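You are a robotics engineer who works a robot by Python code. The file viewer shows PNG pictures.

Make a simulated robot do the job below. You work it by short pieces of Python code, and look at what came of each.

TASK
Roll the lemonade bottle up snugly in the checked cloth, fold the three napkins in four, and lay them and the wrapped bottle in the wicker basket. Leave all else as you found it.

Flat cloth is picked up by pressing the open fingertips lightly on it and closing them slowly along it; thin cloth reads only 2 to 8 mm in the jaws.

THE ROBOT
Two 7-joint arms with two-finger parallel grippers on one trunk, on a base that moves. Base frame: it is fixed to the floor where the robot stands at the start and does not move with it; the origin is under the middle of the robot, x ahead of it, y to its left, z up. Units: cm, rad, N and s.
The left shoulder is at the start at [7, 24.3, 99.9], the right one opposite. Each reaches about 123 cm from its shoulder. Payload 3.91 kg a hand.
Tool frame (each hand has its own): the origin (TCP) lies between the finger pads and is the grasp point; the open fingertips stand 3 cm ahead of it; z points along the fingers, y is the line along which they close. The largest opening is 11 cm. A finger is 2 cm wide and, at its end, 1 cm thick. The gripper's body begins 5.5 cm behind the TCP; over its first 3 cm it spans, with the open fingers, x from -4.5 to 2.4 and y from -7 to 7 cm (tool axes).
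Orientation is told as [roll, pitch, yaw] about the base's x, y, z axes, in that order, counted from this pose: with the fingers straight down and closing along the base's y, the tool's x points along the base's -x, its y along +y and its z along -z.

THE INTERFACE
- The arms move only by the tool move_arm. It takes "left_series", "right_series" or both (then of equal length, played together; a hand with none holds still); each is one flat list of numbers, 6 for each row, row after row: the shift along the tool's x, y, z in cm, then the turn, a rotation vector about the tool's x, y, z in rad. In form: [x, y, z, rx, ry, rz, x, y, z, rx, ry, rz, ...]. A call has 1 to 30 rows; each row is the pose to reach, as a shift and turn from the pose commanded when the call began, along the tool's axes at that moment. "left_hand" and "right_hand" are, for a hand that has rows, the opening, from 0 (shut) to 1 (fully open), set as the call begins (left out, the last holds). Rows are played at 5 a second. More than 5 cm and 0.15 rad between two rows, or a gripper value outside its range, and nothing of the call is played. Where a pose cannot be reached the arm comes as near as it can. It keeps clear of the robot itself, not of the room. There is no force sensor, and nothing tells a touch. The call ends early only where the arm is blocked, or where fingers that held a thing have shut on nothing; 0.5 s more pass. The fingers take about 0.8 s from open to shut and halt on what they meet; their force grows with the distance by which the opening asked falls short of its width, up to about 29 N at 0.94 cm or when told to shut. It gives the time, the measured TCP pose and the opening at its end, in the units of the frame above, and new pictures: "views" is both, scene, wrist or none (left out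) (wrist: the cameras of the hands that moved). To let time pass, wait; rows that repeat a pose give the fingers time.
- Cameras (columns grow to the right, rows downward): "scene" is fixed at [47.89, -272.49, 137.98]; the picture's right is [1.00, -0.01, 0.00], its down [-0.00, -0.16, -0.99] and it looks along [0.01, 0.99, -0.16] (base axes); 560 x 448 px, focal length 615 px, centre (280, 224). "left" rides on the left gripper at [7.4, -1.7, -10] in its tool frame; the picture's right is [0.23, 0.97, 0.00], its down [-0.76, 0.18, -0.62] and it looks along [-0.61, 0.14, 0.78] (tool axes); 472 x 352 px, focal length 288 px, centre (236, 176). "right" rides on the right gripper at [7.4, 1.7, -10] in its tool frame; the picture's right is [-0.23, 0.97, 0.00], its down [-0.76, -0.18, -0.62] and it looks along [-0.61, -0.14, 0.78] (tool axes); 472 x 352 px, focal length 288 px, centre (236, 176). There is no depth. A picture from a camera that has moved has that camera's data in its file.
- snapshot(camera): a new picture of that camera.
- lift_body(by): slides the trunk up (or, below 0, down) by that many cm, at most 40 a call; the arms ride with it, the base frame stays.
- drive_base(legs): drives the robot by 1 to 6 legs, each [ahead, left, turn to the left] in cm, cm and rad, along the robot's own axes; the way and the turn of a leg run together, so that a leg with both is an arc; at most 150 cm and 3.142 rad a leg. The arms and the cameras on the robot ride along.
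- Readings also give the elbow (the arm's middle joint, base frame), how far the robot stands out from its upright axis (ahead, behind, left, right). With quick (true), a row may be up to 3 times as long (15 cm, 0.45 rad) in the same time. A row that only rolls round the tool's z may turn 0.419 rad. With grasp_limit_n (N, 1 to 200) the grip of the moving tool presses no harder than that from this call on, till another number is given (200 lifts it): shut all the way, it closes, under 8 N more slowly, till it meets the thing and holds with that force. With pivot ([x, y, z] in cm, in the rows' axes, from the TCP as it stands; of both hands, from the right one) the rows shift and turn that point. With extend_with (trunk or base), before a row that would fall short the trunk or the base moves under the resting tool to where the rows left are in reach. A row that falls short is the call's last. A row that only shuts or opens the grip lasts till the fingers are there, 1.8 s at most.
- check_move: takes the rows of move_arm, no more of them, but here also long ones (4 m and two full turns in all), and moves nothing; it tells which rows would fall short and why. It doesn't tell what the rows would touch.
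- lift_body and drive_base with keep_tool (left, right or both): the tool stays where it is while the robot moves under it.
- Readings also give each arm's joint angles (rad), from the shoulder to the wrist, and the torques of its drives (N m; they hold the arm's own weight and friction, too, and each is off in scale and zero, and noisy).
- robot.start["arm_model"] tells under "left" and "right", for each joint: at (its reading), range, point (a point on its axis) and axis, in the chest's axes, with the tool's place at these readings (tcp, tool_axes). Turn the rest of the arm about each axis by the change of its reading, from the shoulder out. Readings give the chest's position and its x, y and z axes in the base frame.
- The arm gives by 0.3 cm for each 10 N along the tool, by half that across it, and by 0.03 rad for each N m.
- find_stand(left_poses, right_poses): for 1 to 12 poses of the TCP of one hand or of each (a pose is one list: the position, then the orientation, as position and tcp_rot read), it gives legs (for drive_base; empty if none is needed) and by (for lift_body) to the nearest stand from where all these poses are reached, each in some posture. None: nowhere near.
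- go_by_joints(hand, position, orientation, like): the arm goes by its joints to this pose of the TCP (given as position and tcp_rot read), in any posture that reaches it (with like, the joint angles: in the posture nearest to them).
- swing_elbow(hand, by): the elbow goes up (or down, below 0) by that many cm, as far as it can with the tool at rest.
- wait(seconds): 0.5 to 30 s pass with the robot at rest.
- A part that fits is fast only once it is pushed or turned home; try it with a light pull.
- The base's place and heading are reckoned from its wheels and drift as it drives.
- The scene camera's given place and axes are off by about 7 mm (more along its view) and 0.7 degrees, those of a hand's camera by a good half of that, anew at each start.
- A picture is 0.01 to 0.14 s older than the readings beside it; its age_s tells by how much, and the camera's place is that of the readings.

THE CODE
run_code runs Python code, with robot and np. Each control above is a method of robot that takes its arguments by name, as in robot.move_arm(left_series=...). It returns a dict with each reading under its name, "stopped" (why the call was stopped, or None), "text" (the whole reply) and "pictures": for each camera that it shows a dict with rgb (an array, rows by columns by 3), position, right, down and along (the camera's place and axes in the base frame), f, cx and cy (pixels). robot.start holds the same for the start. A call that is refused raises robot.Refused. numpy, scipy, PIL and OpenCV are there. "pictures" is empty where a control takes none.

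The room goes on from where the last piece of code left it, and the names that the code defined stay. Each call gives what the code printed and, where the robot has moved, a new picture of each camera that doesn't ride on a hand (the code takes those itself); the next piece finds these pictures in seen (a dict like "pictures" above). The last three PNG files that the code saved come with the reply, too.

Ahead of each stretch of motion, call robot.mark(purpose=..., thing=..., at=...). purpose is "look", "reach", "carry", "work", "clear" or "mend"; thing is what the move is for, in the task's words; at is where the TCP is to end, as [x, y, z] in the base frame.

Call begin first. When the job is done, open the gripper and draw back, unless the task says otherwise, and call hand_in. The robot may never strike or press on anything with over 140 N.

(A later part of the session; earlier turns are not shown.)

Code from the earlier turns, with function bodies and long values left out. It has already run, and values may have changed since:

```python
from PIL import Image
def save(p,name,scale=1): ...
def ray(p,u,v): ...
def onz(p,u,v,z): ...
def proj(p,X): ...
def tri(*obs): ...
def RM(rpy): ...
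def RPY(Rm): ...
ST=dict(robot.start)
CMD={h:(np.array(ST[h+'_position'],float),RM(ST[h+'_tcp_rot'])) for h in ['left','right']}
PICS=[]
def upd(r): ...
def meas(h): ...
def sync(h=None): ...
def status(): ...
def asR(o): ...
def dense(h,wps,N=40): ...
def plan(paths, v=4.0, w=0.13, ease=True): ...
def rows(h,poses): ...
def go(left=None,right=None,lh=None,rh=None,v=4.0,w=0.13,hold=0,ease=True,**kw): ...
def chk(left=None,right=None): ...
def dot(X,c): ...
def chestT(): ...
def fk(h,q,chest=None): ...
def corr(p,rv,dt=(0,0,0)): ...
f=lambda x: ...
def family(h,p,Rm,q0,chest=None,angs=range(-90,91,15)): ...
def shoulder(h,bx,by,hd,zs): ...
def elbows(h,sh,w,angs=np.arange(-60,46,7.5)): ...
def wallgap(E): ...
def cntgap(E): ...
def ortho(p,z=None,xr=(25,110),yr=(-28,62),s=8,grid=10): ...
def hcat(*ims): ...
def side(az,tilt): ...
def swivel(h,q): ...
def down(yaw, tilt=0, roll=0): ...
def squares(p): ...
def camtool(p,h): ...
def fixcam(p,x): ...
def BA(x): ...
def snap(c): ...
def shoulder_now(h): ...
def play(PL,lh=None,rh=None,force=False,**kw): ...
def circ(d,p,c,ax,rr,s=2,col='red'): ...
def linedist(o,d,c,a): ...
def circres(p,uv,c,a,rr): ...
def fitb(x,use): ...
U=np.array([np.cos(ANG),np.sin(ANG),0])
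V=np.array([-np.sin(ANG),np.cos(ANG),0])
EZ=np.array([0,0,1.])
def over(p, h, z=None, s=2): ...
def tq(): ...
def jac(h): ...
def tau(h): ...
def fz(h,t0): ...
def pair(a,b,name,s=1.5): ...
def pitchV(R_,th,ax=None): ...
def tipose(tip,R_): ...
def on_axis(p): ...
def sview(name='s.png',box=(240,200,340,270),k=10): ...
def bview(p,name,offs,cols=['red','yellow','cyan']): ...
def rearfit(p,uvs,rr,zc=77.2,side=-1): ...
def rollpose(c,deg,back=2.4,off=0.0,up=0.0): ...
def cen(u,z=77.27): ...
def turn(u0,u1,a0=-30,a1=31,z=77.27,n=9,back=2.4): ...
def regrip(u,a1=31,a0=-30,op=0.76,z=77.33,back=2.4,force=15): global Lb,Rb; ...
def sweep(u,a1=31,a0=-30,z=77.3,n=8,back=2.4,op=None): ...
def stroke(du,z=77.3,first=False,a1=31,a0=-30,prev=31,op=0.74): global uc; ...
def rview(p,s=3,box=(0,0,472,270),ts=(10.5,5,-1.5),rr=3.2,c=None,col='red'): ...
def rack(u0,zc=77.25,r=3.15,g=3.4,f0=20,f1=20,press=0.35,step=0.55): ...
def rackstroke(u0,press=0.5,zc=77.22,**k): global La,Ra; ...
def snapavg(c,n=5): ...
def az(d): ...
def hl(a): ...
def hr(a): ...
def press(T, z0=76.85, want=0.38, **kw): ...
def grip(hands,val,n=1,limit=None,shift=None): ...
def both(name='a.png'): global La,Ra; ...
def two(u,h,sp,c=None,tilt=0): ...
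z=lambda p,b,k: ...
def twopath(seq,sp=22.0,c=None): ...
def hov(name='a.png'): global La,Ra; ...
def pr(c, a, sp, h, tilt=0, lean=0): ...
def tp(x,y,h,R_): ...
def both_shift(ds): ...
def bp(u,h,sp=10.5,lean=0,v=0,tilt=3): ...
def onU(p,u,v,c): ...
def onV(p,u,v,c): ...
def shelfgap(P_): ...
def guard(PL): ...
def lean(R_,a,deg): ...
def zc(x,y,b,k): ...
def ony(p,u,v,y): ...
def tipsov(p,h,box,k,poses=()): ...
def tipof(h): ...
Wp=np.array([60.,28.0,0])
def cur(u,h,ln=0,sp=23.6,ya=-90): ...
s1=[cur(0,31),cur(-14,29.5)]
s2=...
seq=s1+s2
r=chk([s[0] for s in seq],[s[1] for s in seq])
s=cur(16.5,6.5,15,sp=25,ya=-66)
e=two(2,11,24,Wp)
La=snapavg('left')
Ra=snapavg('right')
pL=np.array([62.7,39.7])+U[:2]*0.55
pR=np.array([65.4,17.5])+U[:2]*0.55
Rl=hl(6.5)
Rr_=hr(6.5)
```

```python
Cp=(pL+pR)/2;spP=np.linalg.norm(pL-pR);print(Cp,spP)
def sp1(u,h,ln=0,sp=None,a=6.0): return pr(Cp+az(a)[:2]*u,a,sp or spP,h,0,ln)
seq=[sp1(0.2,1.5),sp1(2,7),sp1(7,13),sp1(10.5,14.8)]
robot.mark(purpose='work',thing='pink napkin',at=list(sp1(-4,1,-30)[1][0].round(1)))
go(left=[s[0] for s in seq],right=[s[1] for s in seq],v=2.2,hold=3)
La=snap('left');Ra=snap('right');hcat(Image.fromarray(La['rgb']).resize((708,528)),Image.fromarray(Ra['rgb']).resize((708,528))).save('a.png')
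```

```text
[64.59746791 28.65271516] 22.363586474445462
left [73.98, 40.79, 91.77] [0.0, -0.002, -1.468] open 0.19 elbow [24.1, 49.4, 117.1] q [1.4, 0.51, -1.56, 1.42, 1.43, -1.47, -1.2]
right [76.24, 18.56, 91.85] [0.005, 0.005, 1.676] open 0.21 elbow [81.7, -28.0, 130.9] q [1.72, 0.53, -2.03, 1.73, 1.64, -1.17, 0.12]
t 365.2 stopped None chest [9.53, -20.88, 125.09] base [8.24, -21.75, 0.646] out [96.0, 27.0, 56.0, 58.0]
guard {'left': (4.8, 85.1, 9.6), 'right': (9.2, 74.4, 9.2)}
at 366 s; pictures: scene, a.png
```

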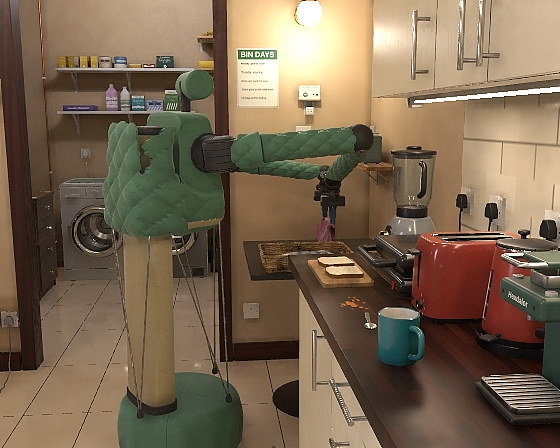

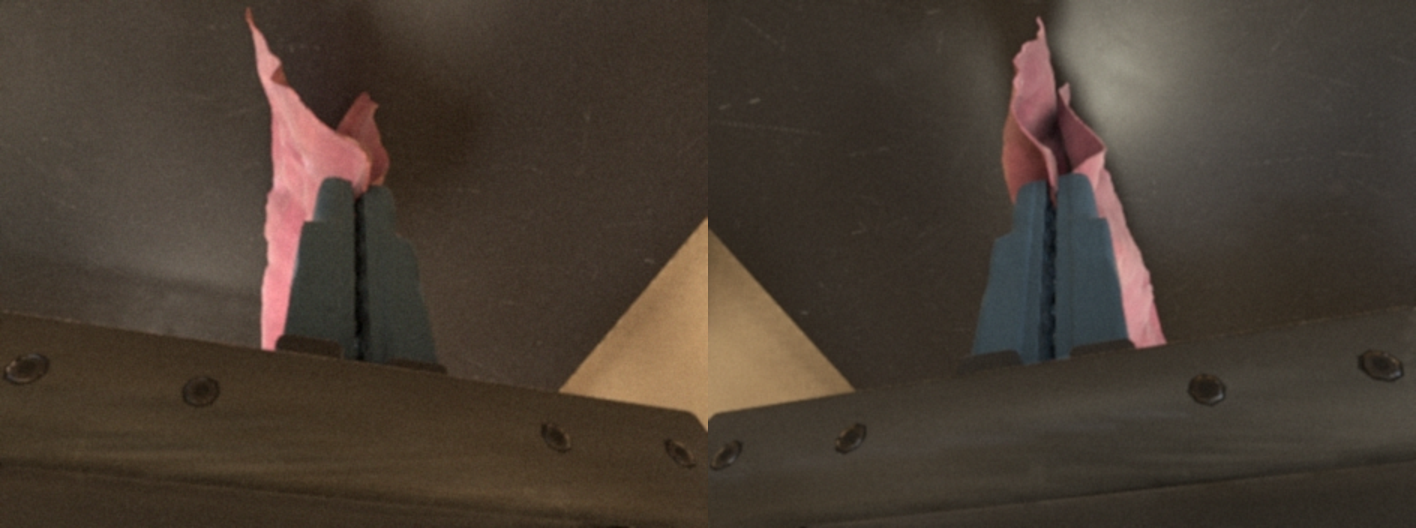

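```python
seq=[sp1(12,13.6),sp1(9.5,12.0,-5),sp1(5,10.8,-12),sp1(1,8.6,-18),sp1(-2.5,5.3,-22),sp1(-5,1.8,-25)]
print(guard(plan({'left':[s[0] for s in seq],'right':[s[1] for s in seq]})))
go(left=[s[0] for s in seq],right=[s[1] for s in seq],v=1.8,w=0.1)
La=snap('left');Ra=snap('right');hcat(Image.fromarray(La['rgb']).resize((708,528)),Image.fromarray(Ra['rgb']).resize((708,528))).save('a.png')
```

```text
{'left': (1.5, 86.3, 8.2), 'right': (7.9, 75.4, 7.9)}
left [57.23, 39.12, 78.47] [0.44, 0.002, -1.466] open 0.19 elbow [3.2, 53.7, 109.9] q [1.16, 0.88, -1.6, 1.89, 0.92, -0.95, -0.93]
right [59.49, 16.77, 78.64] [-0.431, 0.005, 1.674] open 0.21 elbow [78.1, -15.0, 125.8] q [1.63, 0.28, -2.23, 1.97, 1.0, -1.28, 0.87]
t 369.9 stopped None chest [9.17, -20.79, 125.0] base [8.23, -21.75, 0.646] out [79.0, 27.0, 72.0, 45.0]
guard {'left': (1.5, 85.5, 8.9), 'right': (8.5, 74.7, 8.5)}
at 370 s; pictures: scene, a.png
```

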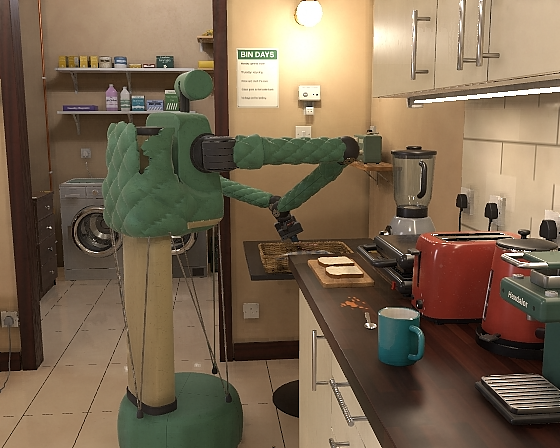

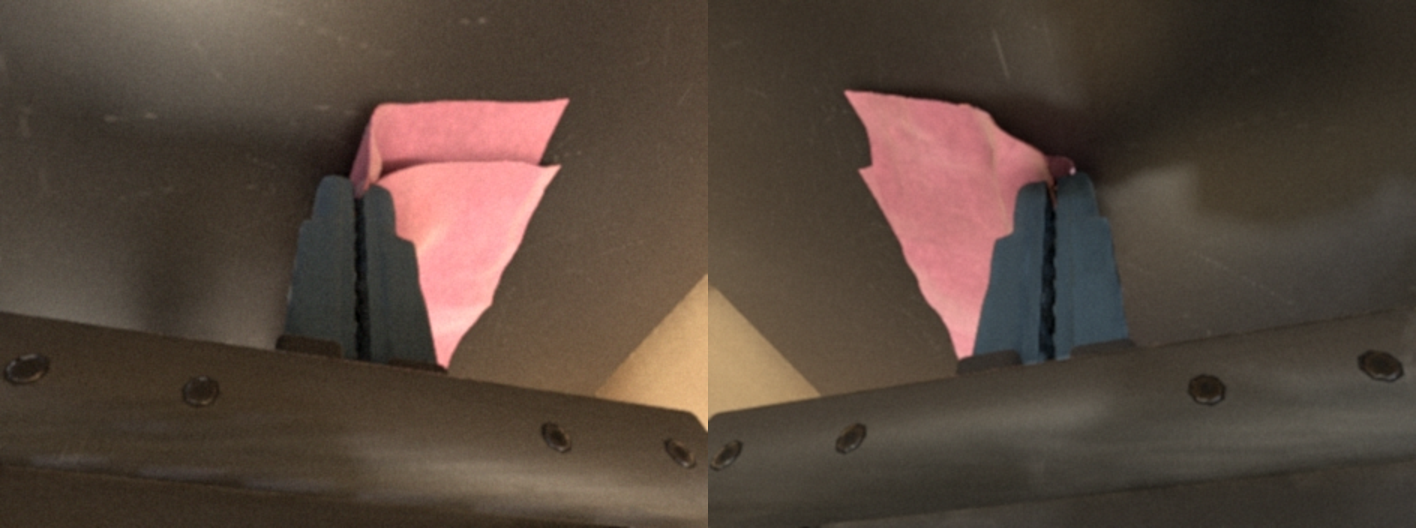

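```python
print([(i,c_) for i,(c_,p_) in list(enumerate(PICS))[-10:]])
o=lambda p:ortho(p,xr=(44,84),yr=(10,48),s=14,grid=2)
n=len(PICS)
hcat(o(PICS[n-6][1]),o(PICS[n-5][1]),o(PICS[n-8][1])).save('b.png')
La=snapavg('left');Ra=snapavg('right')
hcat(ortho(La,xr=(52,78),yr=(10,48),s=22,grid=2),ortho(Ra,xr=(52,78),yr=(10,48),s=22,grid=2)).save('a.png')
```

```text
[(248, 'left'), (249, 'right'), (250, 'left'), (251, 'right'), (252, 'left'), (253, 'right'), (254, 'left'), (255, 'right'), (256, 'left'), (257, 'right')]
at 370 s; pictures: b.png, a.png
```

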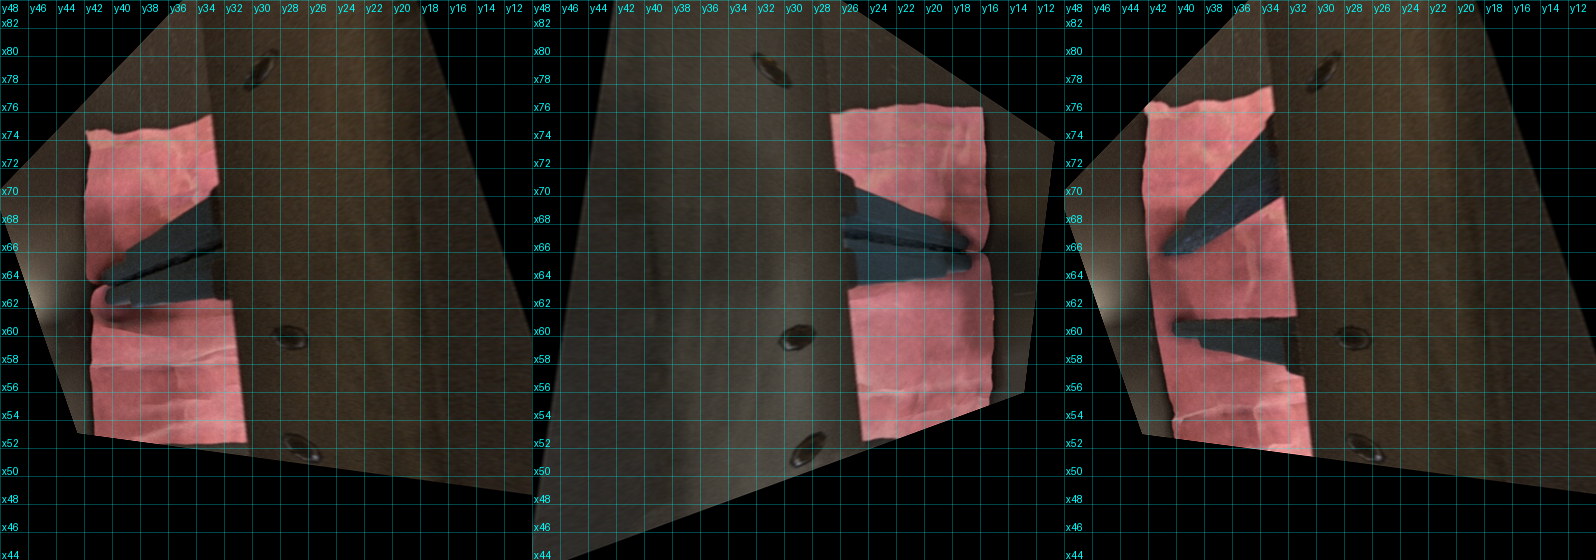

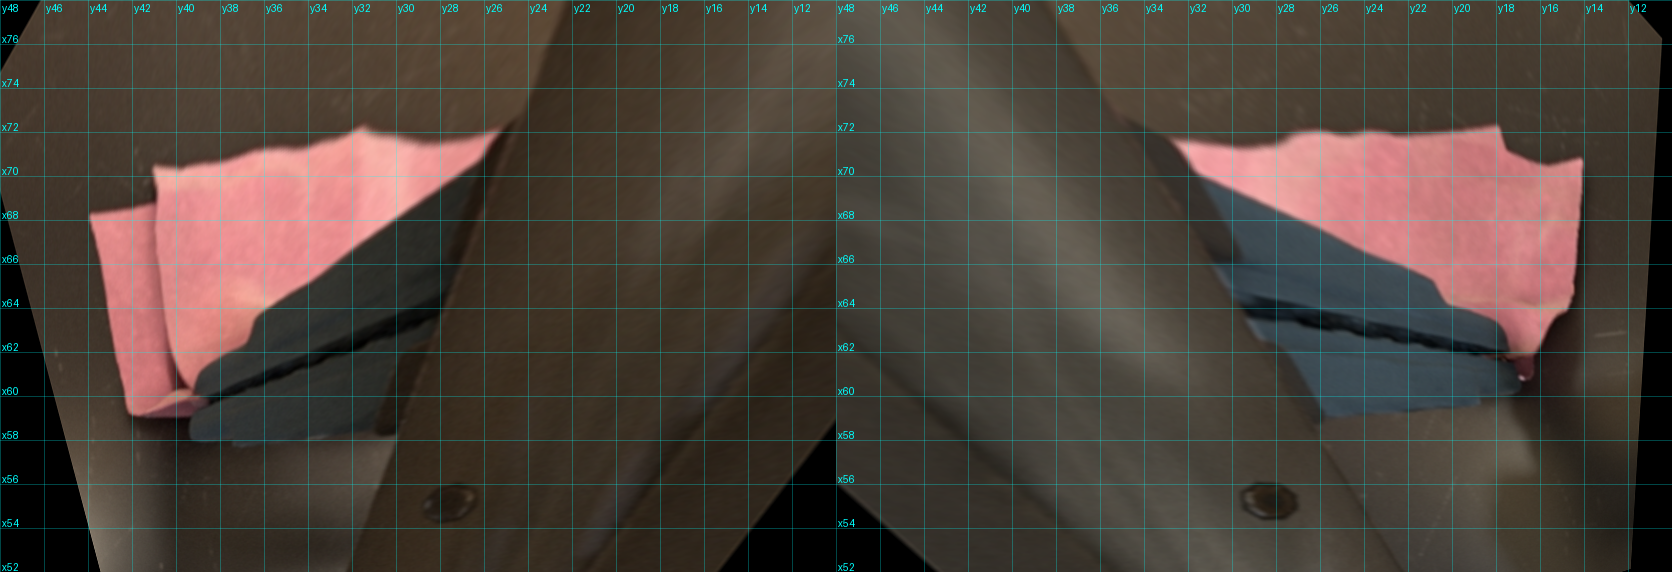

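```python
robot.mark(purpose='mend',thing='pink napkin',at=list(sp1(6,15)[1][0].round(1)))
seq=[sp1(-2.5,6,-15,22.8),sp1(2,12.5,-5,23.3),sp1(6,15.5,0,23.5)]
go(left=[s[0] for s in seq],right=[s[1] for s in seq],v=2.5,w=0.12,hold=4,force=True)
La=snap('left');Ra=snap('right');hcat(z(La,(130,0,330,240),4),z(Ra,(140,0,340,240),4)).save('a.png')
S9=snap('scene');z(S9,(290,190,360,250),10).save('s.png')
```

```text
left [69.48, 40.84, 92.47] [-0.002, -0.002, -1.471] open 0.19 elbow [20.0, 51.4, 117.7] q [1.41, 0.6, -1.57, 1.54, 1.44, -1.47, -1.17]
right [71.86, 17.43, 92.62] [0.003, -0.002, 1.677] open 0.21 elbow [81.6, -28.3, 131.8] q [1.74, 0.54, -2.04, 1.83, 1.62, -1.16, 0.21]
t 372.9 stopped None chest [9.47, -20.88, 125.03] base [8.24, -21.75, 0.646] out [93.0, 27.0, 60.0, 58.0]
guard {'left': (1.6, 81.0, 14.1), 'right': (13.0, 70.5, 13.0)}
at 374 s; pictures: scene, a.png, s.png
```

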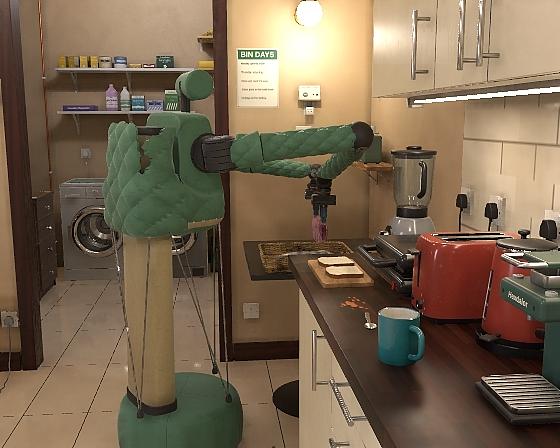

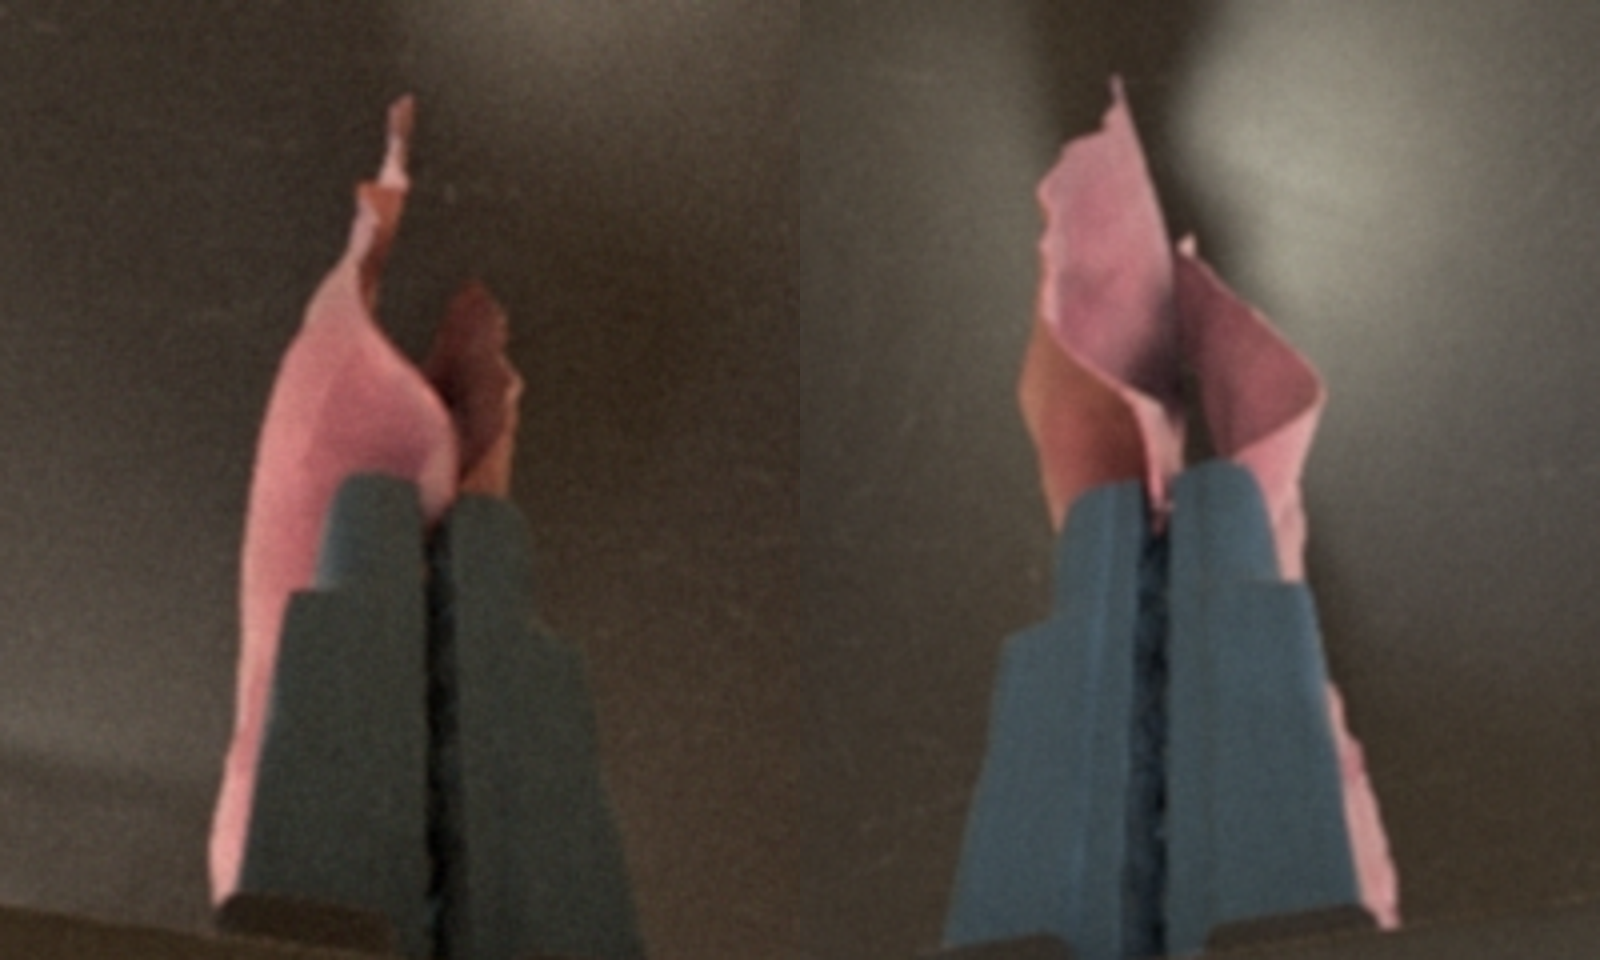

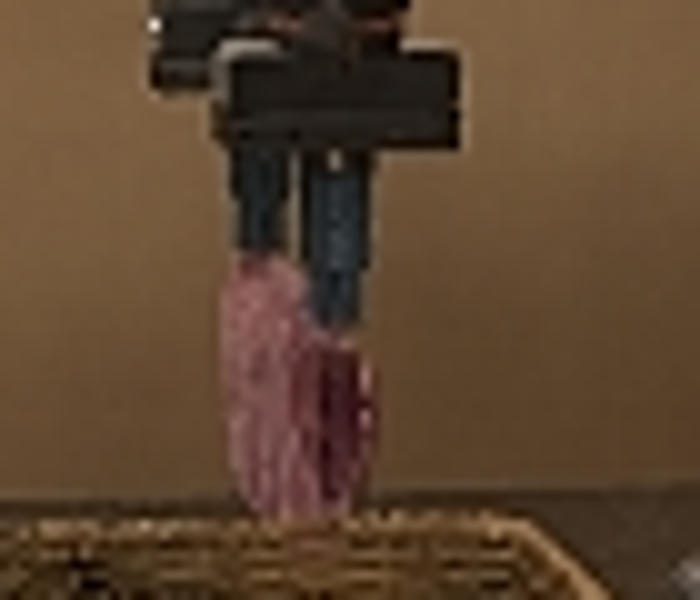

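```python
S_=23.3
seq=[sp1(11,15,0,S_),sp1(12.5,13.4,0,S_),sp1(10.5,12.0,-5,S_),sp1(6.5,10.6,-12,S_),sp1(3,8.4,-18,S_),sp1(-0.5,5.0,-22,S_),sp1(-2.8,1.6,-25,S_)]
go(left=[s[0] for s in seq],right=[s[1] for s in seq],v=2.0,w=0.1,force=True,verbose=False)
s=sp1(-4.6,1.7,-25,S_)
play({'left':[CMD['left'],s[0]],'right':[CMD['right'],s[1]]},lh=0.3,rh=0.3,verbose=False,force=True)
s=sp1(-5.8,3.5,-20,S_);s2=sp1(-3,8,-5,S_)
lw=[s[0],s2[0],tipose([70,38.5,74.1+8],hl(95))];rw=[s[1],s2[1],tipose([72,19,74.1+8],hr(95))]
r=chk(lw,rw);g=guard(plan({'left':lw,'right':rw}));print(g)
if 'every row' in r['text'] and g['left'][0]>0.6:
    go(left=lw,right=rw,lh=0.42,rh=0.42,v=3,w=0.14,force=True)
La=snapavg('left');Ra=snapavg('right');hcat(Image.fromarray(La['rgb']).resize((708,528)),Image.fromarray(Ra['rgb']).resize((708,528))).save('a.png')
hcat(ortho(La,xr=(54,80),yr=(10,48),s=22,grid=2),ortho(Ra,xr=(54,80),yr=(10,48),s=22,grid=2)).save('b.png')
```

```text
every row is in reach
{'left': (1.5, 82.0, 15.2), 'right': (12.6, 73.5, 12.6)}
left [70.07, 38.38, 84.97] [0.0, 0.004, 0.087] open 4.58 elbow [20.9, 49.5, 110.91] q [1.26, 0.55, -1.49, 1.51, 1.31, -1.47, 0.4]
right [72.0, 18.92, 85.09] [0.004, -0.002, -3.051] open 4.62 elbow [81.1, -24.6, 128.9] q [1.69, 0.47, -2.12, 1.74, 1.58, -1.07, -1.34]
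t 382.3 stopped None chest [9.46, -20.87, 125.01] base [8.24, -21.75, 0.646] out [91.0, 27.0, 58.0, 55.0]
guard {'left': (1.5, 82.0, 15.2), 'right': (12.6, 73.5, 12.6)}
at 382 s; pictures: scene, a.png, b.png
```

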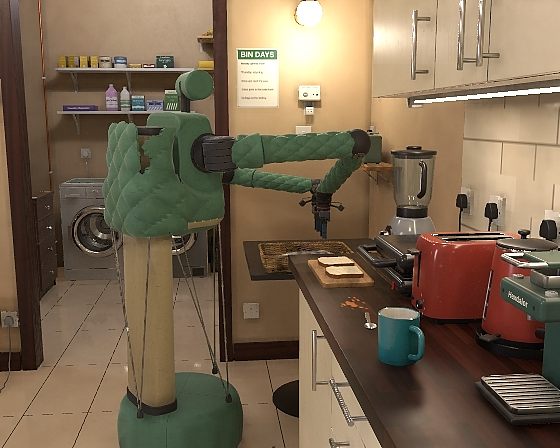

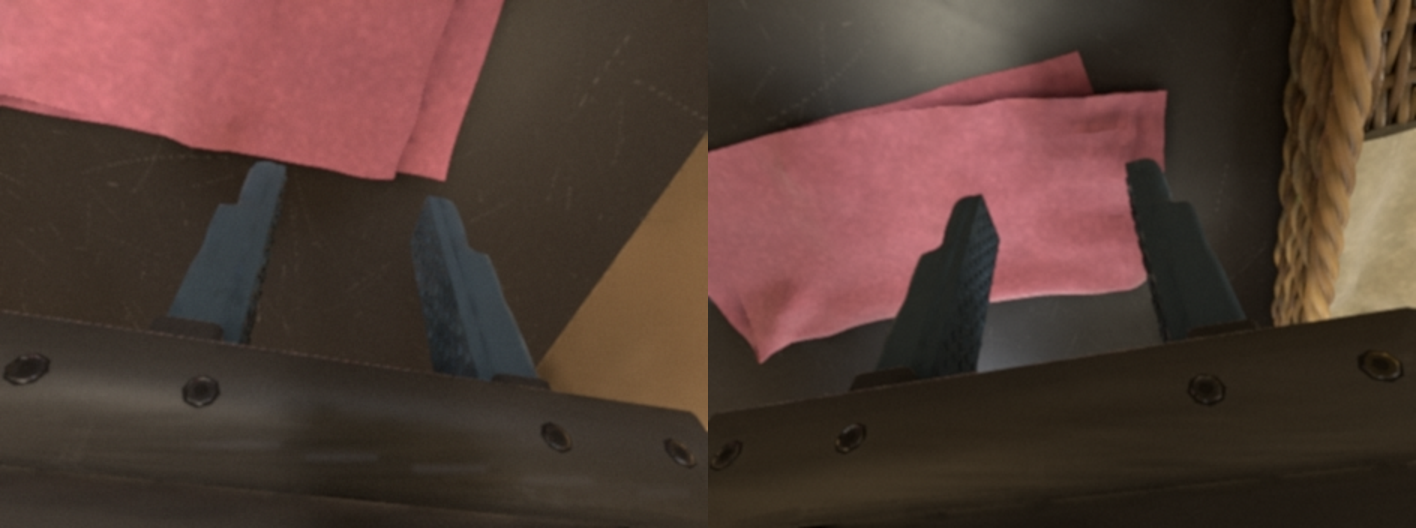

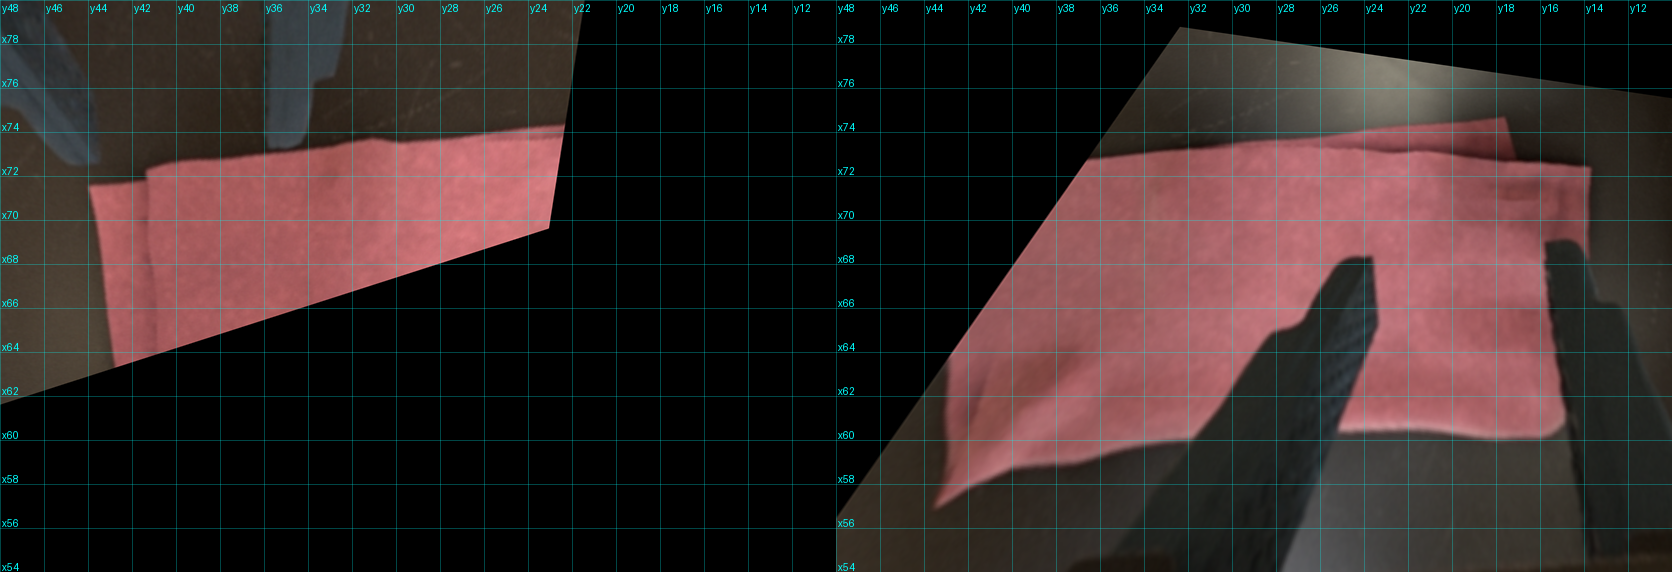

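```python
Rl=hl(94);Rr_=hr(91)
qL=np.array([71.4,37.6]);qR=np.array([71.3,17.6])
robot.mark(purpose='mend',thing='pink napkin',at=[*qL,77.1])
go(left=[(np.r_[qL,79.3],Rl)],right=[(np.r_[qR,79.3],Rr_)],v=3,verbose=False)
hov('b.png')
press({'left':(qL,Rl),'right':(qR,Rr_)},z0=76.8)
dL=-az(94);dR=az(91)
grip(['left','right'],0.2,n=3,limit=7.9,shift={'left':dL*1.2,'right':dR*1.2})
grip(['left','right'],0,n=3,limit=14,shift={'left':dL*1.0,'right':dR*1.0})
both('a.png');status()
```

```text
z {'left': (77.18, np.float64(0.38)), 'right': (77.1, np.float64(0.3))}
open {'left': 3.42, 'right': 3.04} 385.5
open {'left': 0.38, 'right': 0.21} 387.1
left [71.71, 35.37, 77.18] [0.004, -0.002, 0.07] open 0.38 elbow [23.5, 47.0, 107.1] q [1.2, 0.48, -1.53, 1.43, 1.25, -1.39, 0.4]
right [71.27, 19.7, 77.11] [0.004, 0.004, -3.124] open 0.21 elbow [80.5, -21.8, 123.7] q [1.58, 0.42, -2.14, 1.66, 1.51, -1.01, -1.25]
t 387.1 stopped None chest [9.31, -21.02, 125.01] base [8.24, -21.75, 0.647] out [91.0, 27.0, 54.0, 53.0]
at 387 s; pictures: scene, b.png, a.png
```

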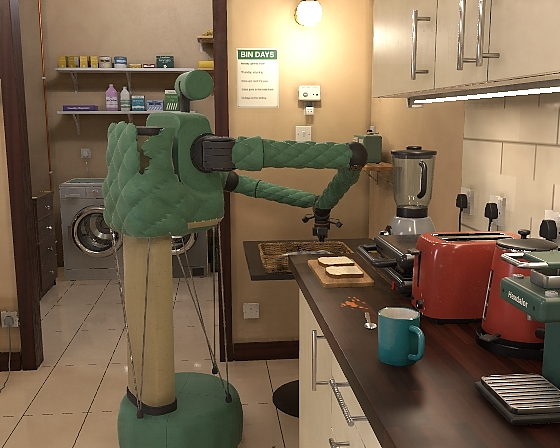

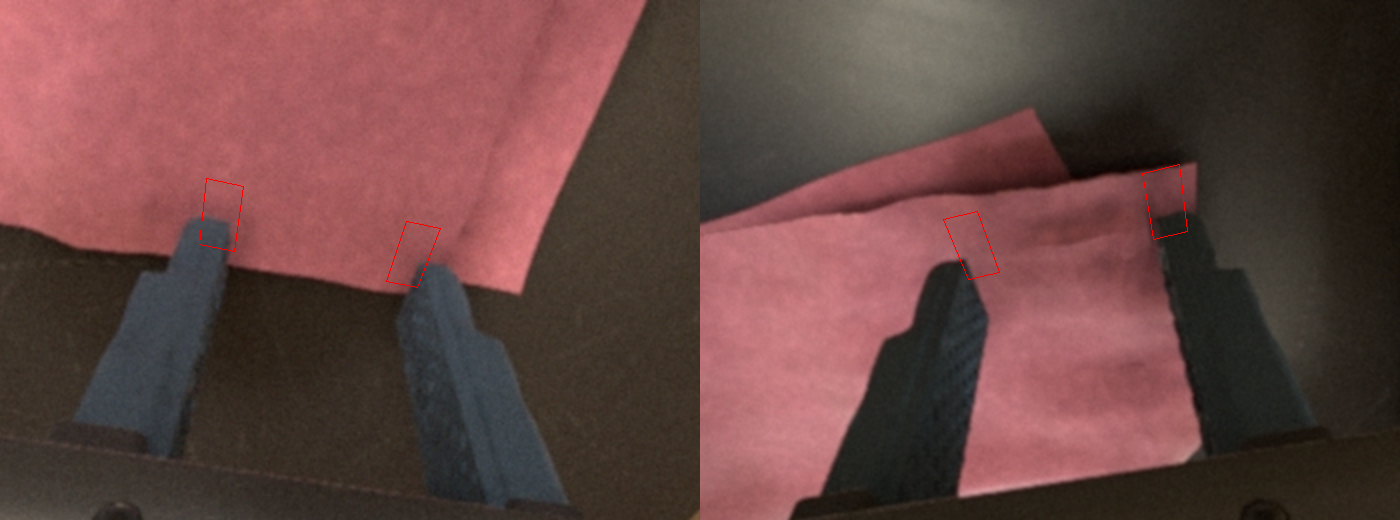

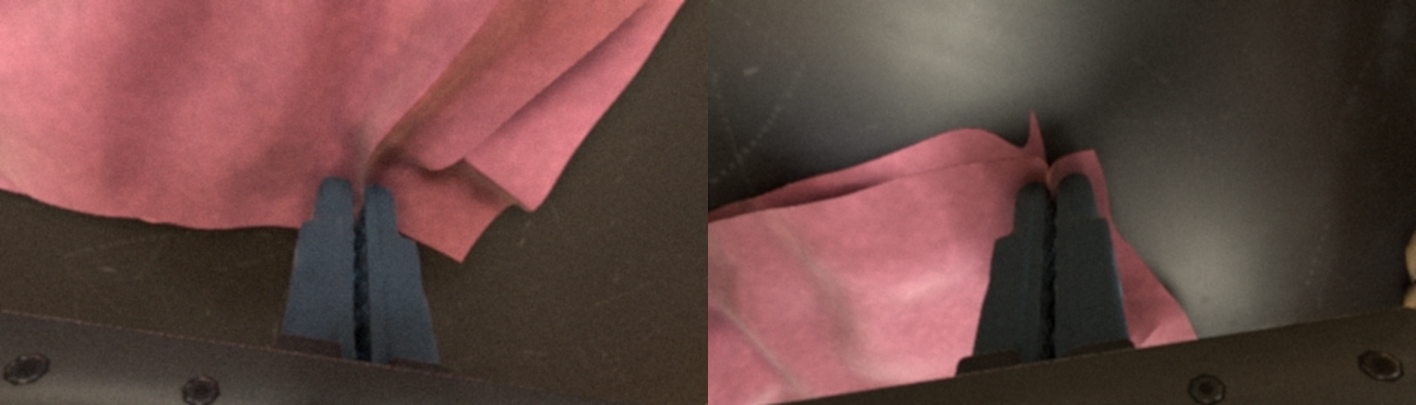

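```python
La=snapavg('left');Ra=snapavg('right');hcat(z(La,(120,0,472,230),3)).save('a.png');z(Ra,(0,40,352,270),3).save('c.png')
hcat(ortho(La,xr=(54,80),yr=(10,48),s=22,grid=2),ortho(Ra,xr=(54,80),yr=(10,48),s=22,grid=2)).save('b.png')
```

```text
at 387 s; pictures: a.png, c.png, b.png
```

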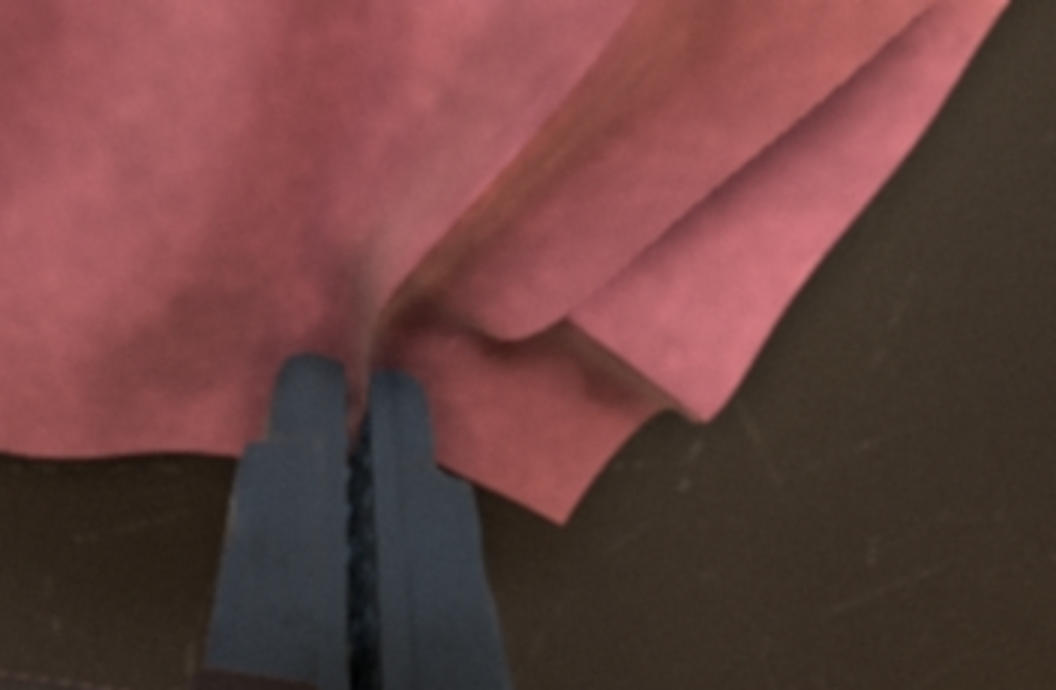

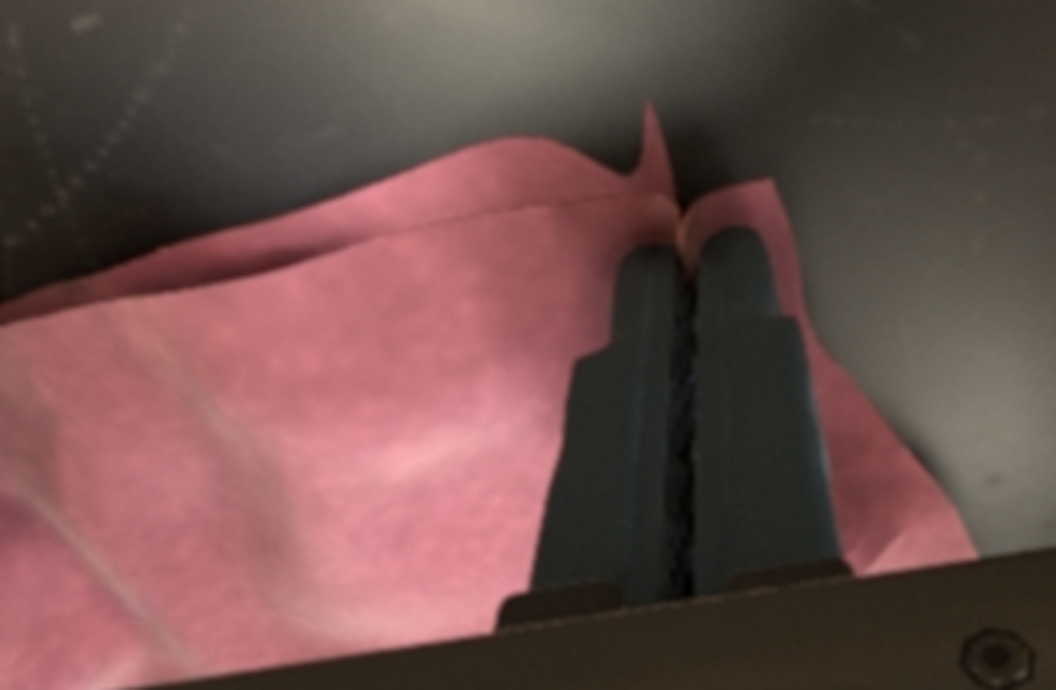

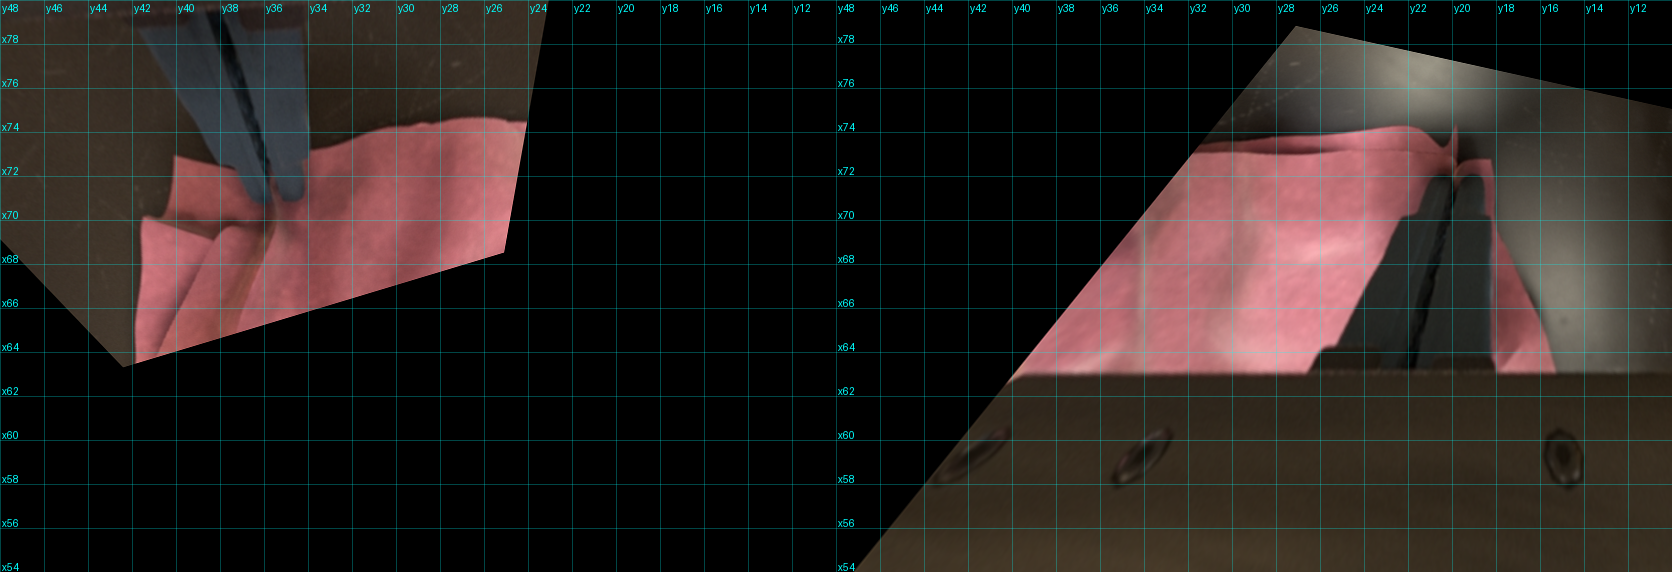

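```python
for o0,o1 in[(0.3,1.7),(1.7,3.2),(3.2,4.7)]:
    grip(['left','right'],o1/11,n=1,shift={'left':-dL*(o1-o0)/2,'right':-dR*(o1-o0)/2})
p=CMD['right'][0].copy();p[2]=77.1
Rr2=down(np.radians(97+90),np.radians(-3))
go(right=[(p+EZ*2.0,Rr_),(np.array([74.6,21.0,80.0]),Rr2)],v=2.5,verbose=False)
La=snapavg('left');Ra=snapavg('right');hcat(over(La,'left').crop((0,0,944,520)),over(Ra,'right').crop((0,0,944,520))).save('a.png')
hcat(ortho(La,xr=(54,80),yr=(10,48),s=22,grid=2),ortho(Ra,xr=(54,80),yr=(10,48),s=22,grid=2)).save('b.png');status()
```

```text
open {'left': 1.7, 'right': 1.72} 388.0
open {'left': 3.17, 'right': 3.23} 388.7
open {'left': 4.58, 'right': 4.47} 389.5
left [71.61, 37.48, 77.18] [0.0, 0.002, 0.068] open 4.6 elbow [23.0, 47.4, 107.5] q [1.2, 0.49, -1.53, 1.4, 1.26, -1.38, 0.36]
right [74.66, 20.87, 80.04] [0.005, 0.049, -3.016] open 4.75 elbow [80.6, -21.9, 125.9] q [1.63, 0.42, -2.14, 1.63, 1.52, -1.03, -1.4]
t 390.8 stopped None chest [9.39, -20.96, 125.02] base [8.24, -21.75, 0.646] out [92.0, 27.0, 55.0, 53.0]
at 391 s; pictures: scene, a.png, b.png
```

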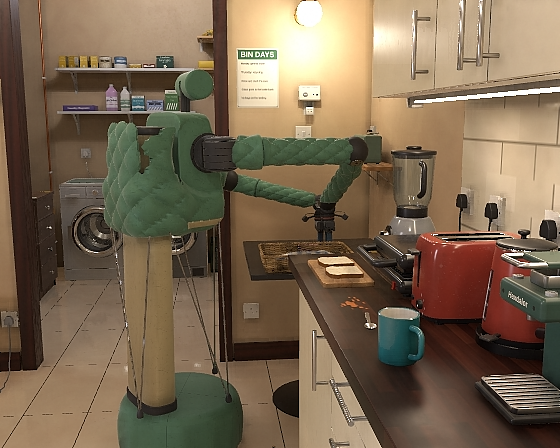

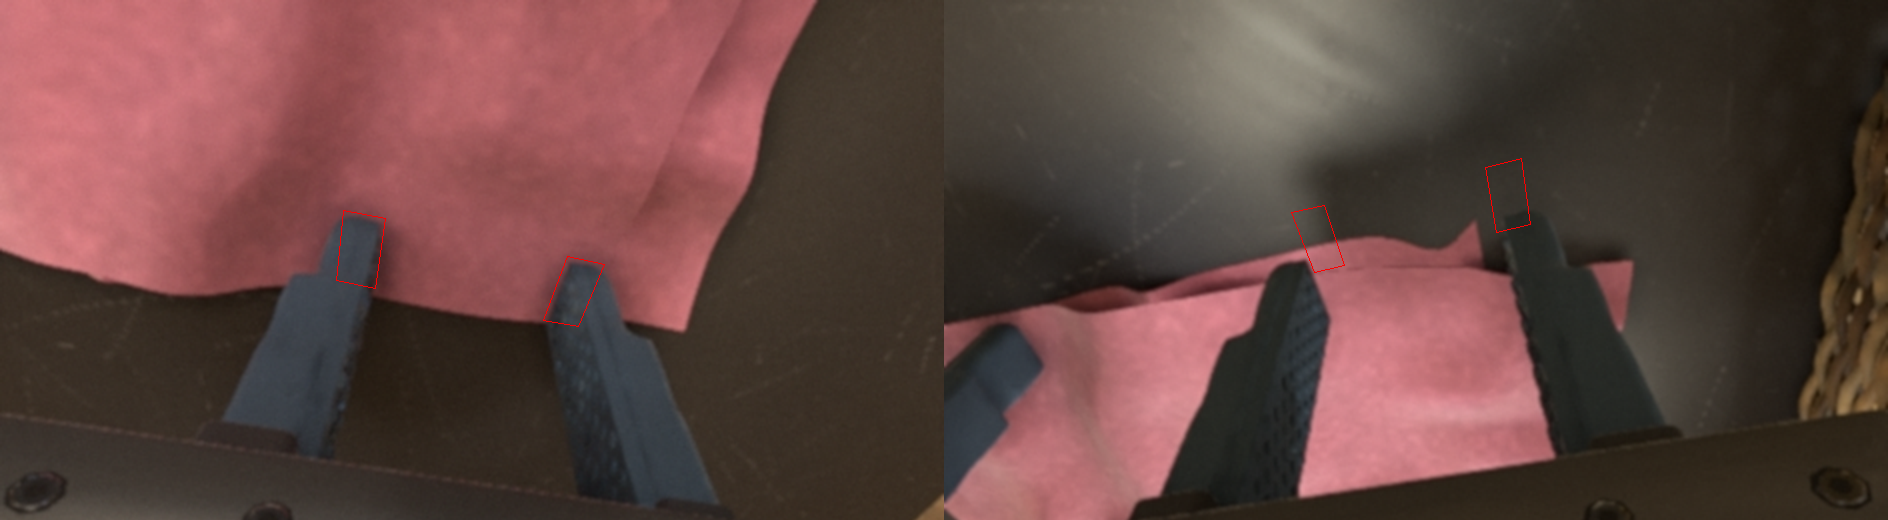

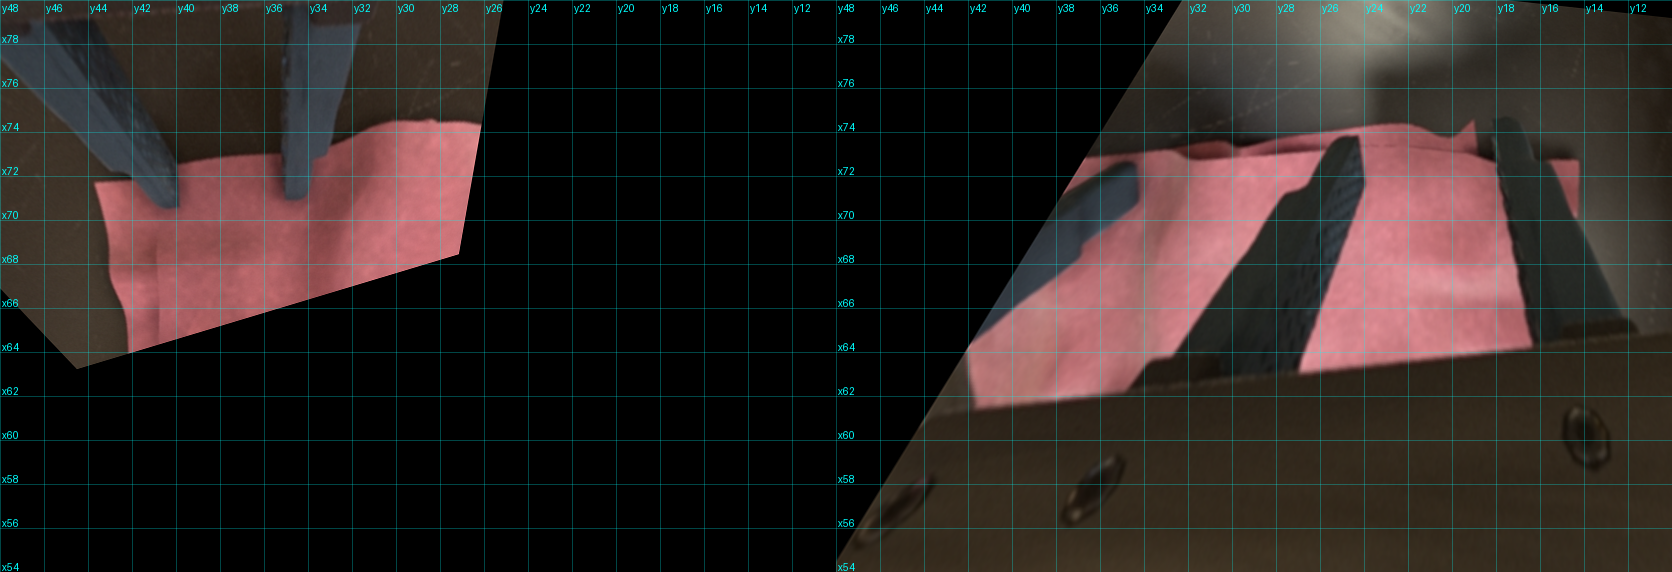

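```python
press({'right':(np.array([74.6,21.3]),Rr2)},z0=76.6,want=0.5,rh=0.09)
print(ST['right_position'],ST['right_opening'])
Ra=snapavg('right');over(Ra,'right').crop((0,0,944,520)).save('c.png')
p=CMD['left'][0].copy();p[2]=76.98
go(left=[(p,Rl),(p+np.array([-0.7,2.0,0]),hl(96))],v=0.6,verbose=False)
La=snapavg('left');Ra=snapavg('right');hcat(over(La,'left').crop((0,0,944,520)),over(Ra,'right').crop((0,0,944,520))).save('a.png')
hcat(ortho(La,xr=(54,80),yr=(10,48),s=22,grid=2),ortho(Ra,xr=(54,80),yr=(10,48),s=22,grid=2)).save('b.png');status()
```

```text
z {'right': (77.1, np.float64(0.5))}
[74.61, 21.29, 77.1] 2.23
left [70.88, 39.43, 77.18] [-0.002, -0.005, 0.098] open 4.62 elbow [21.9, 47.8, 107.8] q [1.2, 0.51, -1.52, 1.39, 1.26, -1.37, 0.36]
right [74.61, 21.28, 77.08] [-0.002, 0.052, -3.018] open 1.01 elbow [80.2, -20.9, 124.0] q [1.58, 0.4, -2.15, 1.59, 1.49, -1.0, -1.39]
t 394.0 stopped None chest [9.33, -20.99, 125.51] base [8.24, -21.75, 0.646] out [93.0, 27.0, 56.0, 52.0]
at 394 s; pictures: scene, c.png, a.png, b.png
```

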